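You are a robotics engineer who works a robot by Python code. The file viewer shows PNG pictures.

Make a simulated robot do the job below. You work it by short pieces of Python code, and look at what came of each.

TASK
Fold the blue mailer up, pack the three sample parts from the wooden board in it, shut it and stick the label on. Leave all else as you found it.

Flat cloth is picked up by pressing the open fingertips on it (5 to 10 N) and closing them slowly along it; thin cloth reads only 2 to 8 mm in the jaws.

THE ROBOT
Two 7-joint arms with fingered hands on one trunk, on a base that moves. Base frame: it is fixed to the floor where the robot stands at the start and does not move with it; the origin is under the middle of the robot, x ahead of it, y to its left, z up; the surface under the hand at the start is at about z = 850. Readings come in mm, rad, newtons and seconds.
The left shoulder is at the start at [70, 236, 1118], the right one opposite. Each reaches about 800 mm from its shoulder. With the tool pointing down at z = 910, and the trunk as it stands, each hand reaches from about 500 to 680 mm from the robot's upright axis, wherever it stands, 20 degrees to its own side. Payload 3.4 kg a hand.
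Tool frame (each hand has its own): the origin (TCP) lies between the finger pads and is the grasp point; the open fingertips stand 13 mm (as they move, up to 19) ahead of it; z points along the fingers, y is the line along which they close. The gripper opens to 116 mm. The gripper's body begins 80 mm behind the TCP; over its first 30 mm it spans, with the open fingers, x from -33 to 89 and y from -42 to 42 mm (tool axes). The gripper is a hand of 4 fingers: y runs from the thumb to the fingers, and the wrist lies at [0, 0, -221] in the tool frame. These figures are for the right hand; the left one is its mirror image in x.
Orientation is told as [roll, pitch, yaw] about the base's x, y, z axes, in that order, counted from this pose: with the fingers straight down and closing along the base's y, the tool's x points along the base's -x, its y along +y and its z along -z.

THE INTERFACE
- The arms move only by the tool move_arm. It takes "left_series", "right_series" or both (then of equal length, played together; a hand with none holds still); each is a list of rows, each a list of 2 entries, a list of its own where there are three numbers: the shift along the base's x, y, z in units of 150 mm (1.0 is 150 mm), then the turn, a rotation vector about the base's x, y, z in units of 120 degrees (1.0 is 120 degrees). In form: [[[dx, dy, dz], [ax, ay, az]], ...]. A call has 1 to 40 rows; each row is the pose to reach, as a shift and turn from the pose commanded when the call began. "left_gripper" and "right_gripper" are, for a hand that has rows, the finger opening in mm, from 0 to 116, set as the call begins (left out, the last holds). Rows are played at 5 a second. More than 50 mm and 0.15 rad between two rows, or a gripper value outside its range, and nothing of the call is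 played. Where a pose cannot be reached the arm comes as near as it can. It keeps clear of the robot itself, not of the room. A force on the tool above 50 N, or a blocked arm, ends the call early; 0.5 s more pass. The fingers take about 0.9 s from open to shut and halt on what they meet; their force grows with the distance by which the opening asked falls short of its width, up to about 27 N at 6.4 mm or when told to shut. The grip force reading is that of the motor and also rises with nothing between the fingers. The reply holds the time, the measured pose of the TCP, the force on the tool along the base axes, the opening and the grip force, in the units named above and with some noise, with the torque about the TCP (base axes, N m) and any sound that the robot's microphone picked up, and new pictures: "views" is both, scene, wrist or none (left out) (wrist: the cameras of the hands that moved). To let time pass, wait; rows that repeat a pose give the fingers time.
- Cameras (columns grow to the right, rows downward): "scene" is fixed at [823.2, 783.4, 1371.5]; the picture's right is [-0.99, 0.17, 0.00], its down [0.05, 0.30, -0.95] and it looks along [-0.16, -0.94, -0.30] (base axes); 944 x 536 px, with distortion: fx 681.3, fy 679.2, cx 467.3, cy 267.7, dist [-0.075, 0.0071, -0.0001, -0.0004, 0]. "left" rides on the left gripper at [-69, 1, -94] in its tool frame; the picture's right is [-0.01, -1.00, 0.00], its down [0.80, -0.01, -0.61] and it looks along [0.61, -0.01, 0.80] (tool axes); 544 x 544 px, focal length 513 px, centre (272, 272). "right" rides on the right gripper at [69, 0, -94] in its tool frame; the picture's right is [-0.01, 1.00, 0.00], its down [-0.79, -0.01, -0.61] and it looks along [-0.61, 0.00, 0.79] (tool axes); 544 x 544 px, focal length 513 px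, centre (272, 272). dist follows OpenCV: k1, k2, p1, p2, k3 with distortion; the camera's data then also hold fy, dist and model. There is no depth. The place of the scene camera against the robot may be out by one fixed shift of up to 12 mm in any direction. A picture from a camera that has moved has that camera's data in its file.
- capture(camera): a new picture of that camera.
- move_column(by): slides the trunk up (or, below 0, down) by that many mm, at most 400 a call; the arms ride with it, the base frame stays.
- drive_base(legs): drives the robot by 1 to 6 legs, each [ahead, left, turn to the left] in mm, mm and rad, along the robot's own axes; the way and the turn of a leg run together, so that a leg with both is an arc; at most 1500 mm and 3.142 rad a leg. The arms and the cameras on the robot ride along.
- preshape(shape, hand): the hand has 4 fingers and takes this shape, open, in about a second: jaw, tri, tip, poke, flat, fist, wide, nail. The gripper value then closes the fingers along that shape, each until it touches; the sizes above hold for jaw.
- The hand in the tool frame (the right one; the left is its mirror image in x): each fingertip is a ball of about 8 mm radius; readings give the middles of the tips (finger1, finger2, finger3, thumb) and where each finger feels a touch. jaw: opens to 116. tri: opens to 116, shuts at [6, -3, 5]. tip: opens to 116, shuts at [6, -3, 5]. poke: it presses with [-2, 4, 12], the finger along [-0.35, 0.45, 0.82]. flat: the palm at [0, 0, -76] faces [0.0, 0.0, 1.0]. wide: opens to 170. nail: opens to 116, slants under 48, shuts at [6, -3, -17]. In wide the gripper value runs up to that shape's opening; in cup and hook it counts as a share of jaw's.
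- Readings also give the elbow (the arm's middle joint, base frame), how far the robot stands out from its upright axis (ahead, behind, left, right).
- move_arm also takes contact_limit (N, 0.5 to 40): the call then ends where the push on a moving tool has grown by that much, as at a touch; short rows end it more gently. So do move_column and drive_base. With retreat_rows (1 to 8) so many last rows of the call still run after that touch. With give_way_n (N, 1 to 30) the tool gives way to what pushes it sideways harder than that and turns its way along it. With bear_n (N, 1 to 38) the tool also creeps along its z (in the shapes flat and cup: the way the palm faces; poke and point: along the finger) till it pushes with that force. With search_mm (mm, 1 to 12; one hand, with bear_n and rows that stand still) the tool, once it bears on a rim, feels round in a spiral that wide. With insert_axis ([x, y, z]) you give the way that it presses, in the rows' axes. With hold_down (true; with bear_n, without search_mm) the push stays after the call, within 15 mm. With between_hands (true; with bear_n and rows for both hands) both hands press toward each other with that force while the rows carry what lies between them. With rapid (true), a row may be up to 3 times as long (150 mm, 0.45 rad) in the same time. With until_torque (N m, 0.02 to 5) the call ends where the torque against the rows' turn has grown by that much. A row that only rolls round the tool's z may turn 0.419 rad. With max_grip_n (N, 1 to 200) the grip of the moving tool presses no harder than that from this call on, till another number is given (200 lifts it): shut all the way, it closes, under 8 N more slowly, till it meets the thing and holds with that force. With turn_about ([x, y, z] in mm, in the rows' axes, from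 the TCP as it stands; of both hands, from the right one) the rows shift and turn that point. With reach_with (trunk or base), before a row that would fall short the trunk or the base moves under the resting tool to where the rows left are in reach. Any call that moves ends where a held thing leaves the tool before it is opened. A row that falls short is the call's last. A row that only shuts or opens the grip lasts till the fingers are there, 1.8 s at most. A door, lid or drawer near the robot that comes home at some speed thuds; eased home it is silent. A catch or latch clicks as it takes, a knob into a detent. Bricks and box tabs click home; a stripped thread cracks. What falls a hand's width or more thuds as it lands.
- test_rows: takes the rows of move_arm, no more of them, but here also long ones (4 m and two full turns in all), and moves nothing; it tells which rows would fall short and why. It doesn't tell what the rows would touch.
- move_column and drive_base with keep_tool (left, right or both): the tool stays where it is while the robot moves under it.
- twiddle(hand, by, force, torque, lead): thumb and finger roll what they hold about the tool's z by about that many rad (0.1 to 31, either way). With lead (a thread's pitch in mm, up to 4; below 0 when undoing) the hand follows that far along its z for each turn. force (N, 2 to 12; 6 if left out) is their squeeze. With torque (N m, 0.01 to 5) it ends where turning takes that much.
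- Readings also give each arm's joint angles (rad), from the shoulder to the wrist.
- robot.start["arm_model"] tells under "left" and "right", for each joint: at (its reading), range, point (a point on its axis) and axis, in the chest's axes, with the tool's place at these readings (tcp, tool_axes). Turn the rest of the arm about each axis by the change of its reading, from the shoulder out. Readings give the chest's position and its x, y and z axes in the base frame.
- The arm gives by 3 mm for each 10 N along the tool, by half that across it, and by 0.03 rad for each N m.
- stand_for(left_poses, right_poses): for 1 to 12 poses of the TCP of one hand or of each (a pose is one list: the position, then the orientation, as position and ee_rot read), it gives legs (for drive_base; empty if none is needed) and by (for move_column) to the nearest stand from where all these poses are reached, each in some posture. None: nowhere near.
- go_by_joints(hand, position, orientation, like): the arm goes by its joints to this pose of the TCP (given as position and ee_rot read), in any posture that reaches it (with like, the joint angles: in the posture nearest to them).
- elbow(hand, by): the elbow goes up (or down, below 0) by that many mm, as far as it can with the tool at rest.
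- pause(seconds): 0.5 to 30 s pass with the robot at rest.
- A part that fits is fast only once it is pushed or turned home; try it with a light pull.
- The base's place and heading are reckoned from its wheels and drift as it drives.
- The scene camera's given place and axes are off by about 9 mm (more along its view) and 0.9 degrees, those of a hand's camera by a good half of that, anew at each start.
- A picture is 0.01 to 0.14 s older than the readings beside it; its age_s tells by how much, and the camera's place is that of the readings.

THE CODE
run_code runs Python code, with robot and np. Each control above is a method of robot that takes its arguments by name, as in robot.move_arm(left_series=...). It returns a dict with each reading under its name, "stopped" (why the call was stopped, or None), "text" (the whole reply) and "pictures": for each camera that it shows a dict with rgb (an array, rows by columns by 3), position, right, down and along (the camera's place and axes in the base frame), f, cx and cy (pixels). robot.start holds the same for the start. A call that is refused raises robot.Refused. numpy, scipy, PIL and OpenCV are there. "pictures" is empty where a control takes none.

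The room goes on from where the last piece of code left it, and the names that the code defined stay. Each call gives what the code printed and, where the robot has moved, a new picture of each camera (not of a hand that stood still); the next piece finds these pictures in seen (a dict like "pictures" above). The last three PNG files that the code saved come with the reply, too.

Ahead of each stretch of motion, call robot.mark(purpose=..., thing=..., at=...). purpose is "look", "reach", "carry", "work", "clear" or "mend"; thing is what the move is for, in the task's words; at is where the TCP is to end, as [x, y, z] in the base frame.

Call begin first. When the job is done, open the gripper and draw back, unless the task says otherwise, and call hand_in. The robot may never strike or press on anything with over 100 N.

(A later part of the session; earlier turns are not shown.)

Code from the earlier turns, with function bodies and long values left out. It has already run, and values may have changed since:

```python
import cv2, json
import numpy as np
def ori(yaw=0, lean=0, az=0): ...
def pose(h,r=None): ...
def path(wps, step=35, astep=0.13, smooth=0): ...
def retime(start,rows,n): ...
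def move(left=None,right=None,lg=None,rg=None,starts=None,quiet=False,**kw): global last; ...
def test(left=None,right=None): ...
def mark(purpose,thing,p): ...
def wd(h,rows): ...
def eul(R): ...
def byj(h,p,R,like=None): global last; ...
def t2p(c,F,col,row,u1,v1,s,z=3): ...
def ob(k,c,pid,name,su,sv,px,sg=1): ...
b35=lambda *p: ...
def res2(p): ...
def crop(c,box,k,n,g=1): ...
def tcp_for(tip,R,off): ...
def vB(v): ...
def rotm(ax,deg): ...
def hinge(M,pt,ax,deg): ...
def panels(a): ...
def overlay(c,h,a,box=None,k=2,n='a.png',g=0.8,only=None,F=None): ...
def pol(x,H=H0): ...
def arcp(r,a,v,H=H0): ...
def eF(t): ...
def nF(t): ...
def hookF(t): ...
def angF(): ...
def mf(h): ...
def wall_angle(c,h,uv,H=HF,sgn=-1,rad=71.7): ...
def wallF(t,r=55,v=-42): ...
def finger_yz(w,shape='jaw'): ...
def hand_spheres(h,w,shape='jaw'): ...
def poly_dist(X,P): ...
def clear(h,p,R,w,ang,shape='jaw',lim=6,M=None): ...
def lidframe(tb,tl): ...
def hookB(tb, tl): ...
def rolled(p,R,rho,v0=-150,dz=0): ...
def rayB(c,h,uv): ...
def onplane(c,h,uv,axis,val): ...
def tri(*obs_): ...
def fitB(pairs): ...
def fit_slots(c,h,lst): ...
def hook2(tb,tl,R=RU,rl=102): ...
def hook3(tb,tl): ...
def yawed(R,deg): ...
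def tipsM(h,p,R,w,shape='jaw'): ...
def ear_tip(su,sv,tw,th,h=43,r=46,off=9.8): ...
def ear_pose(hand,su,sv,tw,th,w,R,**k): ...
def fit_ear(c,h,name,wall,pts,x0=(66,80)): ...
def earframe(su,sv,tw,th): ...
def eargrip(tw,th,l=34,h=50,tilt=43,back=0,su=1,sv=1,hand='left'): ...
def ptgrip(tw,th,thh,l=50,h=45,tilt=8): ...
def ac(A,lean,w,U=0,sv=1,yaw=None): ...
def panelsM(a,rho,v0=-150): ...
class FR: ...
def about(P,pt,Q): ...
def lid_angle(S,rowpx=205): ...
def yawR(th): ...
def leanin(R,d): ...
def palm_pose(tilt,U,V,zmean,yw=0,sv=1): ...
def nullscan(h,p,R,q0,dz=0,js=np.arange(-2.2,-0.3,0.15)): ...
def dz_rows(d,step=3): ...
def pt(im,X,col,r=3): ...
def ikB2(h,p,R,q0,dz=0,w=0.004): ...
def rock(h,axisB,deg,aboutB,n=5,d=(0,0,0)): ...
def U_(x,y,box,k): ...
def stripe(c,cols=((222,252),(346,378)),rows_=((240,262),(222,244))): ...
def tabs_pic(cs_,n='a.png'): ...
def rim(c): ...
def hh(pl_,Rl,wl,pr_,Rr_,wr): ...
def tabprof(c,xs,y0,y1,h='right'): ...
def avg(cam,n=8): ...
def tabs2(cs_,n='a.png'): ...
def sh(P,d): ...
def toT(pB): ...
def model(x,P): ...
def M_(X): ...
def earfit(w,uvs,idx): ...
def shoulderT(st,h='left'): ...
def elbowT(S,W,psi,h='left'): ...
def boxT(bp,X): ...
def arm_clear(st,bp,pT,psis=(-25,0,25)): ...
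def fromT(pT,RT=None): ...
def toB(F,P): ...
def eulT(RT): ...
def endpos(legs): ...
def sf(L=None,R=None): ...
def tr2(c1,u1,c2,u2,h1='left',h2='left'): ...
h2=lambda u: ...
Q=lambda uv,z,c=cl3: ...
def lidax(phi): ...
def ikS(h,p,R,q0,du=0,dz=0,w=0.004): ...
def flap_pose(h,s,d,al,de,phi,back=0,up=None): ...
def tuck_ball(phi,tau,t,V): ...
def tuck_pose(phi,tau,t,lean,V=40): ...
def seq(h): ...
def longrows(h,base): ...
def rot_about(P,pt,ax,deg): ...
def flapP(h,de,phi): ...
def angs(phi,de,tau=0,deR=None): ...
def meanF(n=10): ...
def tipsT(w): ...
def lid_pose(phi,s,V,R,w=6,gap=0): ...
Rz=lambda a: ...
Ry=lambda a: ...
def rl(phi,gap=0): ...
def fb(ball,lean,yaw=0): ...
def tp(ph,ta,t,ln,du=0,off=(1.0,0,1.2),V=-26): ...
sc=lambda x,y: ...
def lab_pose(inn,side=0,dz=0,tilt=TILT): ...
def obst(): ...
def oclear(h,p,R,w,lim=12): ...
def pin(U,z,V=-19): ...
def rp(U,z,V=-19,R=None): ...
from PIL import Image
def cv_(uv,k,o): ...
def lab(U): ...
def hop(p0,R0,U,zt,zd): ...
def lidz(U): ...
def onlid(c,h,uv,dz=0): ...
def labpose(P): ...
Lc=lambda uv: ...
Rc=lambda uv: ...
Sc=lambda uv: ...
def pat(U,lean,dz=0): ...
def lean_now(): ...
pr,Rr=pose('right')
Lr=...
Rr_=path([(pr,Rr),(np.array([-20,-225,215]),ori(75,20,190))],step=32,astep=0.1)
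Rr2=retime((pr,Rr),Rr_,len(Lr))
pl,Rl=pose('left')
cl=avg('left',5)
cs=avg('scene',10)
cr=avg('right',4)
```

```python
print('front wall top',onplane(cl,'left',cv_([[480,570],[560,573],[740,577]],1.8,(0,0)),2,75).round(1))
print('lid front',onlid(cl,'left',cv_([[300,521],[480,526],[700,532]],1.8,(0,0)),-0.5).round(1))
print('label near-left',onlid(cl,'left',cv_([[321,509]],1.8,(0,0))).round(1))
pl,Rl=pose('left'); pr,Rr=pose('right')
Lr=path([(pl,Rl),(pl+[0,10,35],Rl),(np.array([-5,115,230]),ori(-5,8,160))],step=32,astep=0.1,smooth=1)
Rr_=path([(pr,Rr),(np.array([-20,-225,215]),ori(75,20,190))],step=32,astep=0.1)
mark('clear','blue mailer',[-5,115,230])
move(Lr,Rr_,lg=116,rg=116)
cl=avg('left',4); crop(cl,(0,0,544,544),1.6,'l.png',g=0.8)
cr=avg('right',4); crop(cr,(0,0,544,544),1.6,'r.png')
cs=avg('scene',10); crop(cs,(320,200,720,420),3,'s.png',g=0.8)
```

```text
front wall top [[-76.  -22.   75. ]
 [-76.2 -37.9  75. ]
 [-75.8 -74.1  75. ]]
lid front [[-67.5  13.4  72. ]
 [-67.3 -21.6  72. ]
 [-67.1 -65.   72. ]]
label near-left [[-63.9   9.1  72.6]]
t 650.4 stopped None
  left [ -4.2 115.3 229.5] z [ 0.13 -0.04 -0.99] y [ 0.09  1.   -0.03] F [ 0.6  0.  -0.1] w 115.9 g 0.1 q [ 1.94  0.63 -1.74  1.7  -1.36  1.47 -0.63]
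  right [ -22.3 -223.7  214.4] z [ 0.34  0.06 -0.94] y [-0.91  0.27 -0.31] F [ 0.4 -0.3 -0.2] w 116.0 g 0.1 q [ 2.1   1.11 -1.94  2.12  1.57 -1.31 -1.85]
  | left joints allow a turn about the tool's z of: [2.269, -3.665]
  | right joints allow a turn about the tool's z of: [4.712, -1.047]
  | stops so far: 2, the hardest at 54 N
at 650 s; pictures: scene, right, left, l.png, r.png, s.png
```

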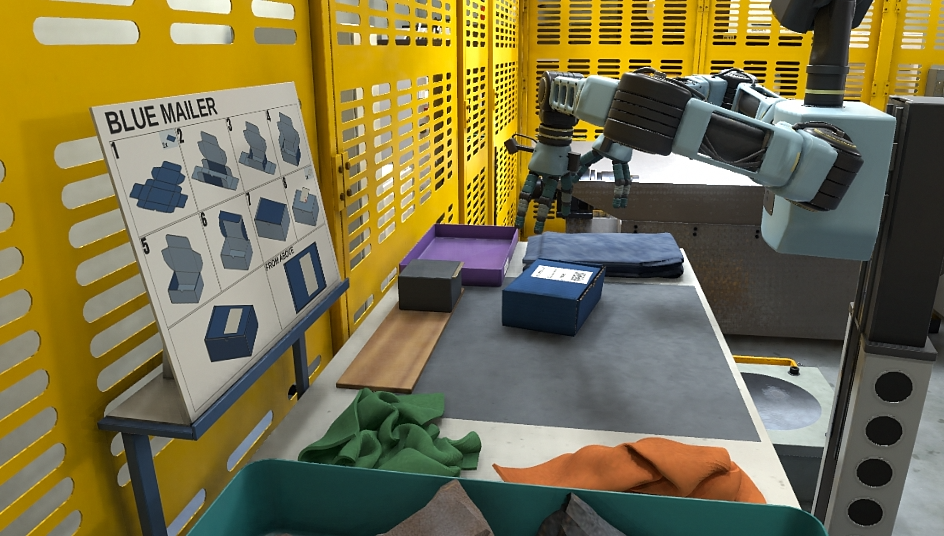

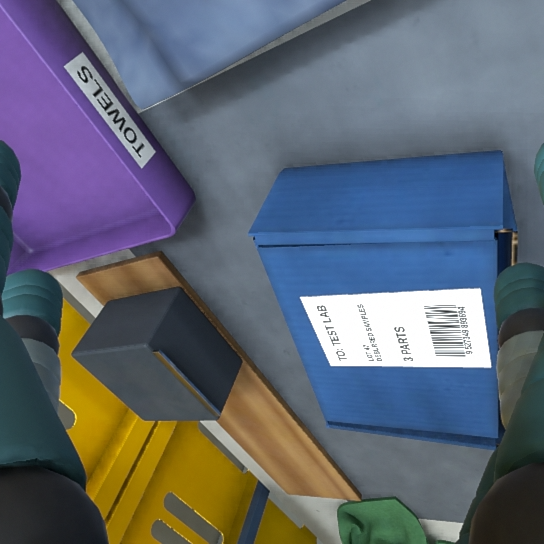

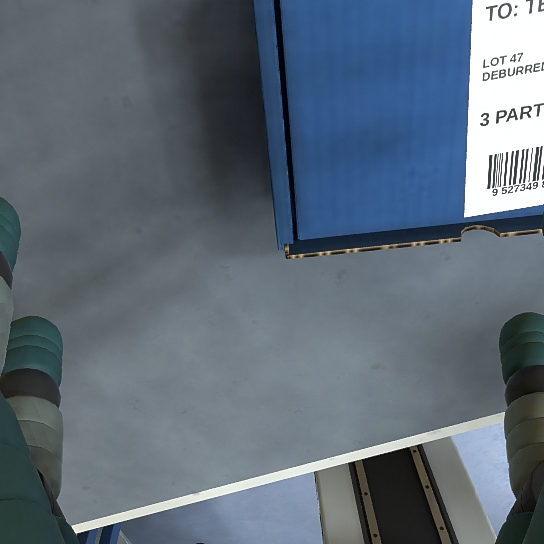

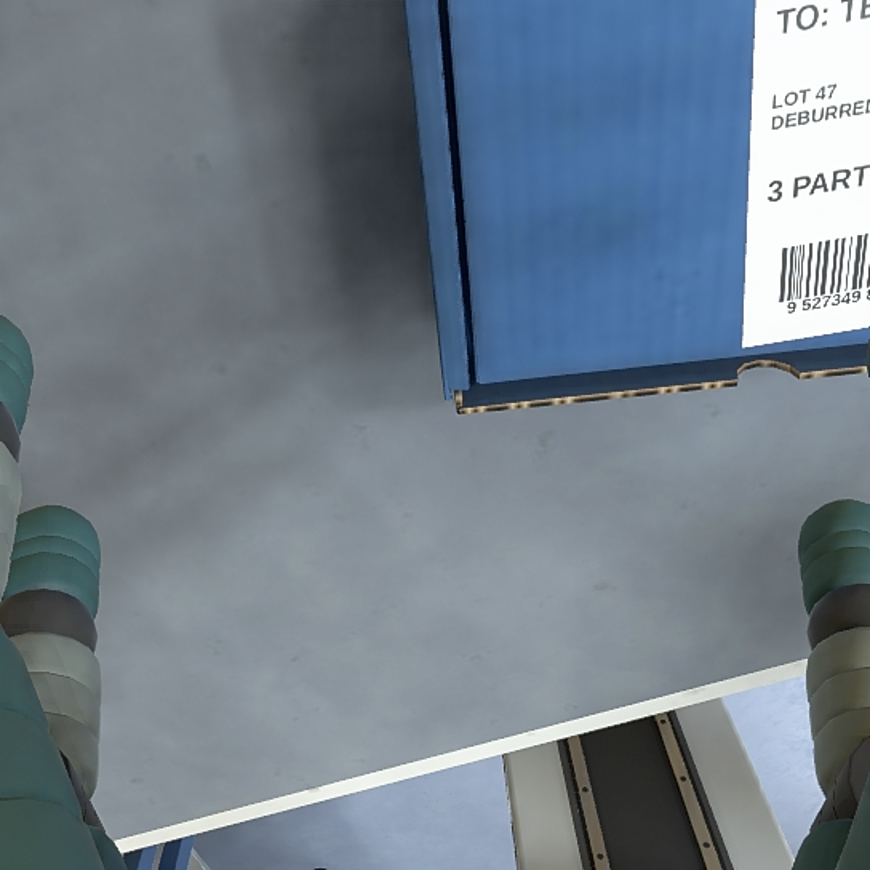

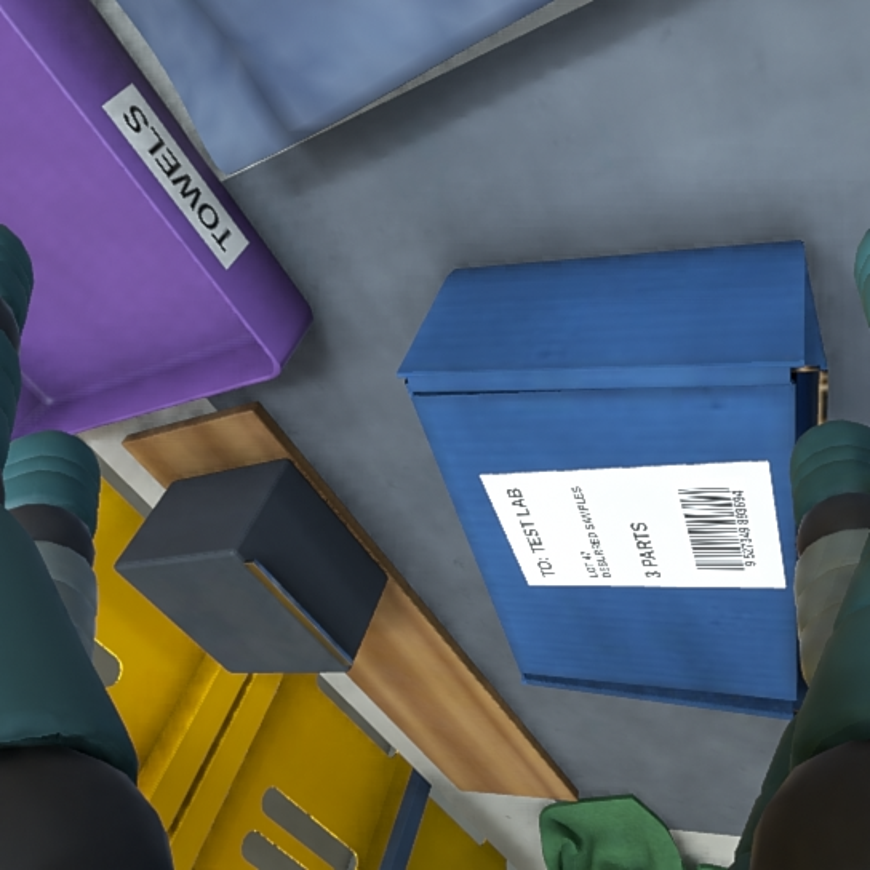

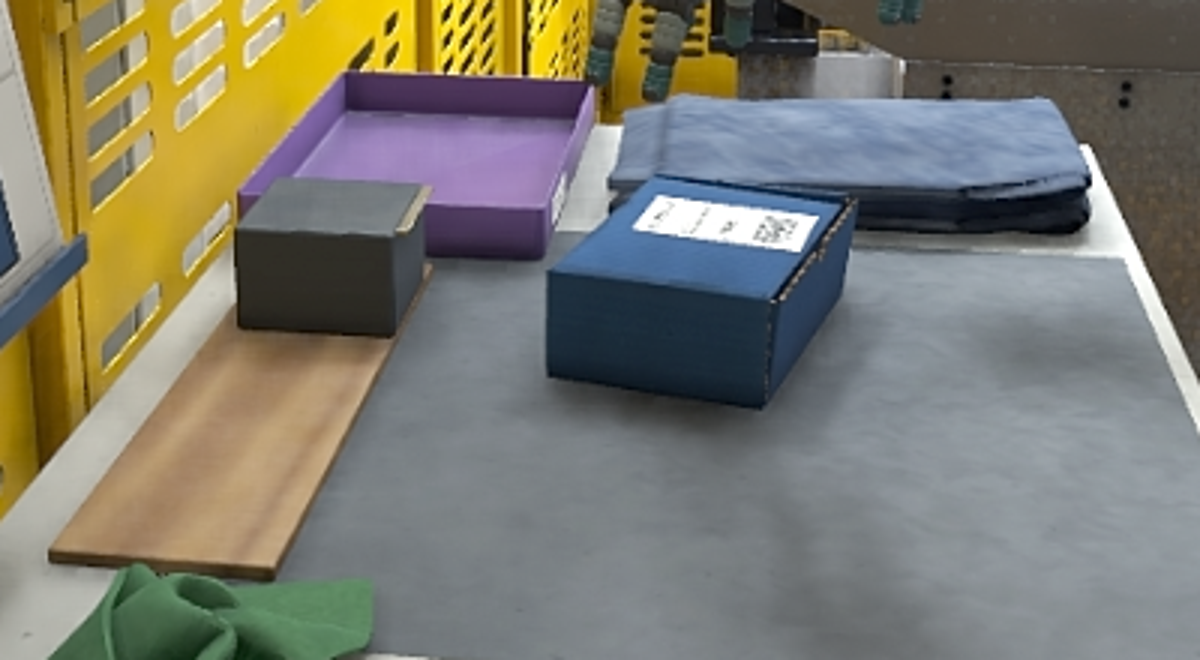

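```python
r=robot.pause(seconds=3); print([l for l in r['text'].split('\n') if 'sound' in l.lower() or 'stops' in l.lower()])
cr2=avg('right',4); d=np.abs(cr2['rgb'].astype(float)-cr['rgb'].astype(float)).mean(2)
print('right cam change over box',np.percentile(cv2.blur(d,(3,3))[150:450,250:500],[50,99,100]).round(1))
cs2=avg('scene',10)
s0=robot.start['pictures']['scene']['rgb']
box=(280,200,800,536)
a=np.array(Image.fromarray(s0).crop(box).resize((1040,672),Image.BICUBIC)); b=np.array(Image.fromarray(cs2['rgb']).crop(box).resize((1040,672),Image.BICUBIC))
Image.fromarray(np.vstack([a,b])).save('cmp.png')
dd=np.abs(cv2.GaussianBlur(s0.astype(np.float32),(0,0),1)-cv2.GaussianBlur(cs2['rgb'].astype(np.float32),(0,0),1)).mean(2)
Image.fromarray(np.clip(dd*5,0,255).astype(np.uint8)).save('diff.png')
crop(cs2,(80,70,360,430),3,'sheet.png')
```

```text
['stops so far: 2, the hardest at 54 N']
right cam change over box [ 1.5 28.9 59.2]
at 653 s; pictures: scene, cmp.png, diff.png, sheet.png
```

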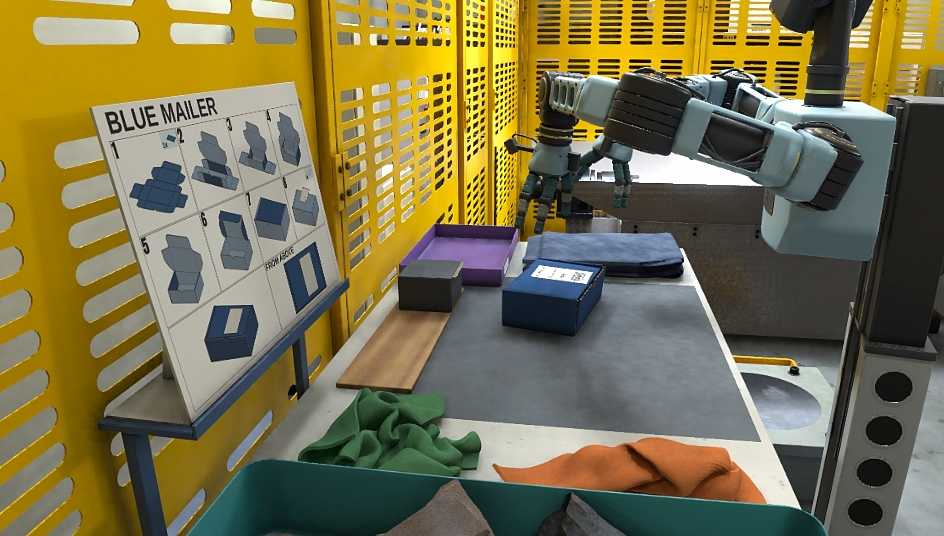

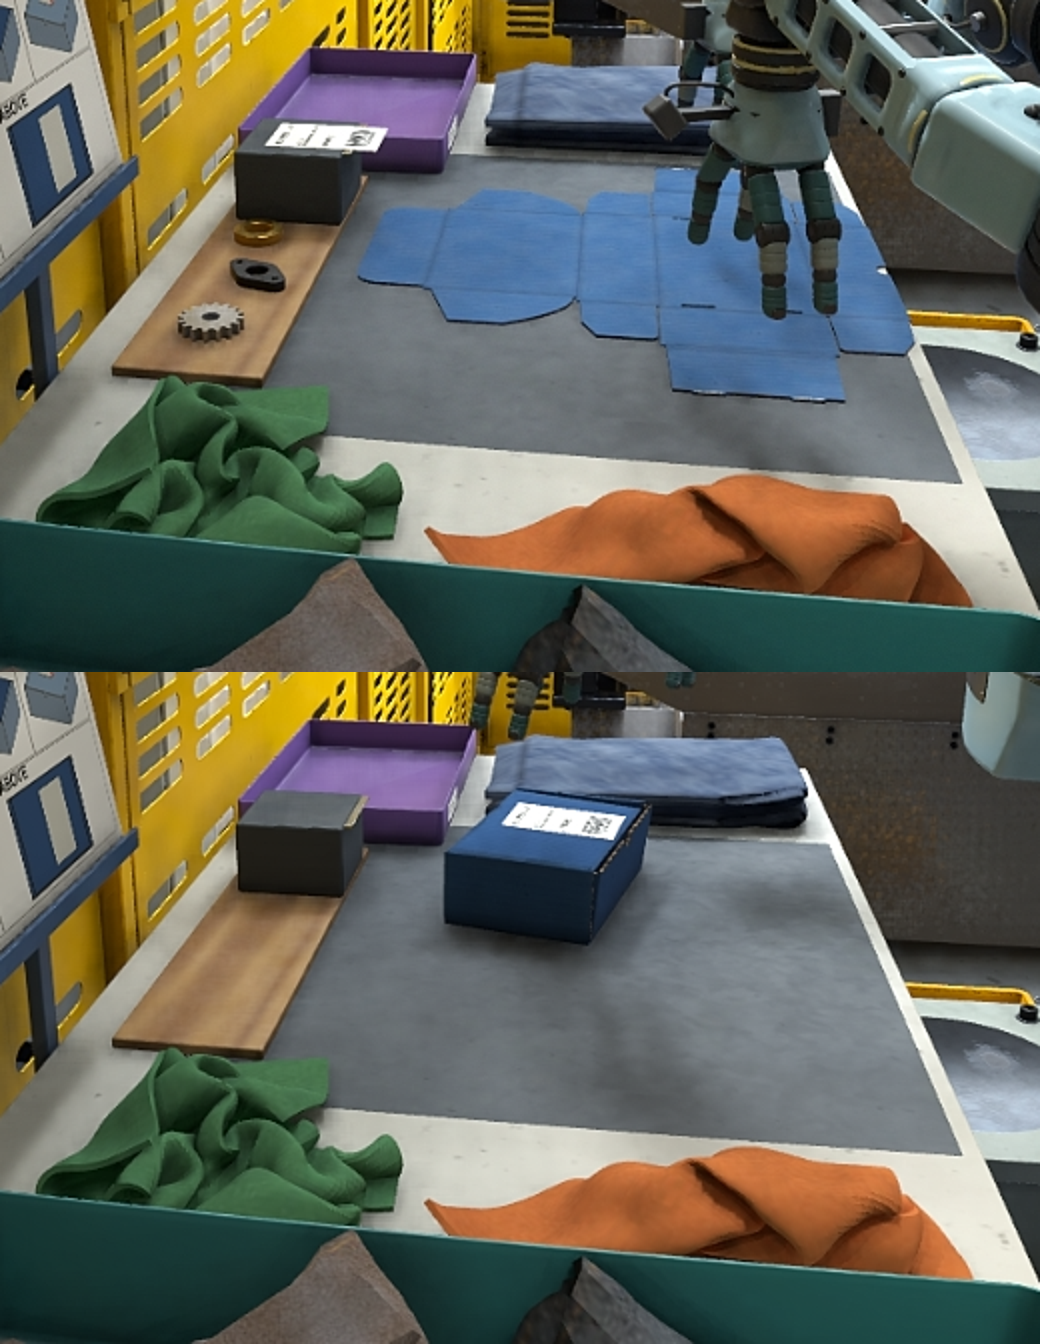

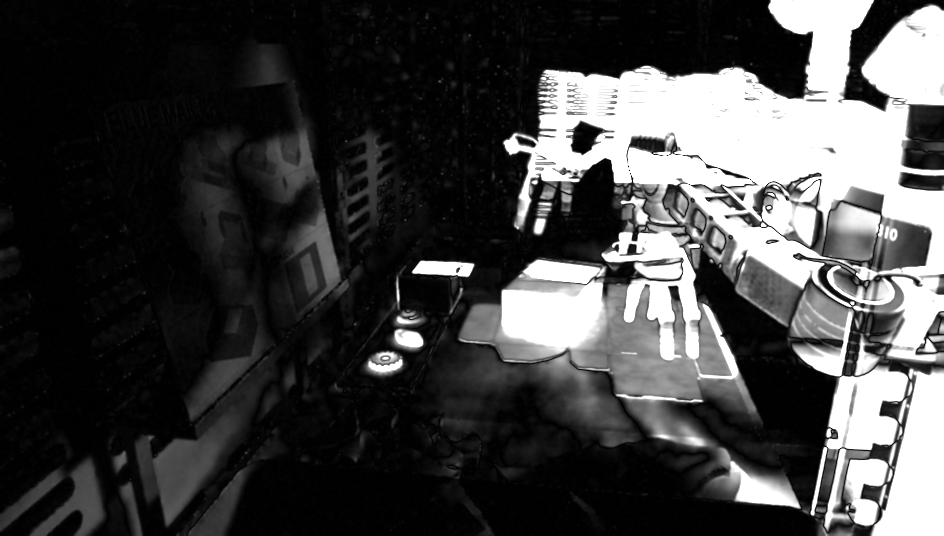

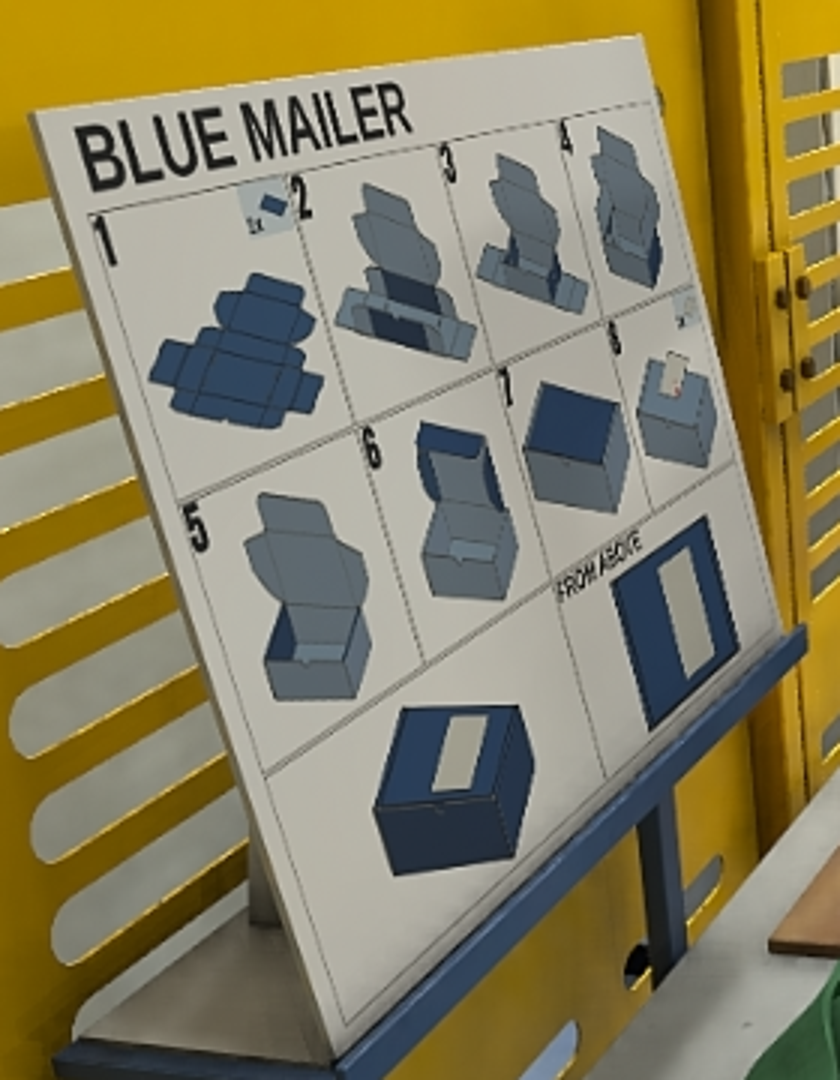

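```python
d=np.abs(cs2['rgb'].astype(float)-cs['rgb'].astype(float)).mean(2)
print('scene change over box',np.percentile(d[255:340,498:610],[50,99,100]).round(1))
g=lambda c,b:c['rgb'][b[1]:b[3],b[0]:b[2]].astype(np.float32).mean(2)
for n,b in (('label',(290,280,500,380)),('dispenser',(60,270,250,430)),('tray',(50,40,200,200))):
    print(n,np.round(cv2.phaseCorrelate(g(cr,b),g(cr2,b))[0],2))
```

```text
scene change over box [ 0.3  1.7 11. ]
label [-0.19  0.07]
dispenser [-0.07 -0.11]
tray [-0.14  0.3 ]
at 653 s; pictures: none, as the robot has not moved
```

Request:
hand_in()

```text
Handed in.
```

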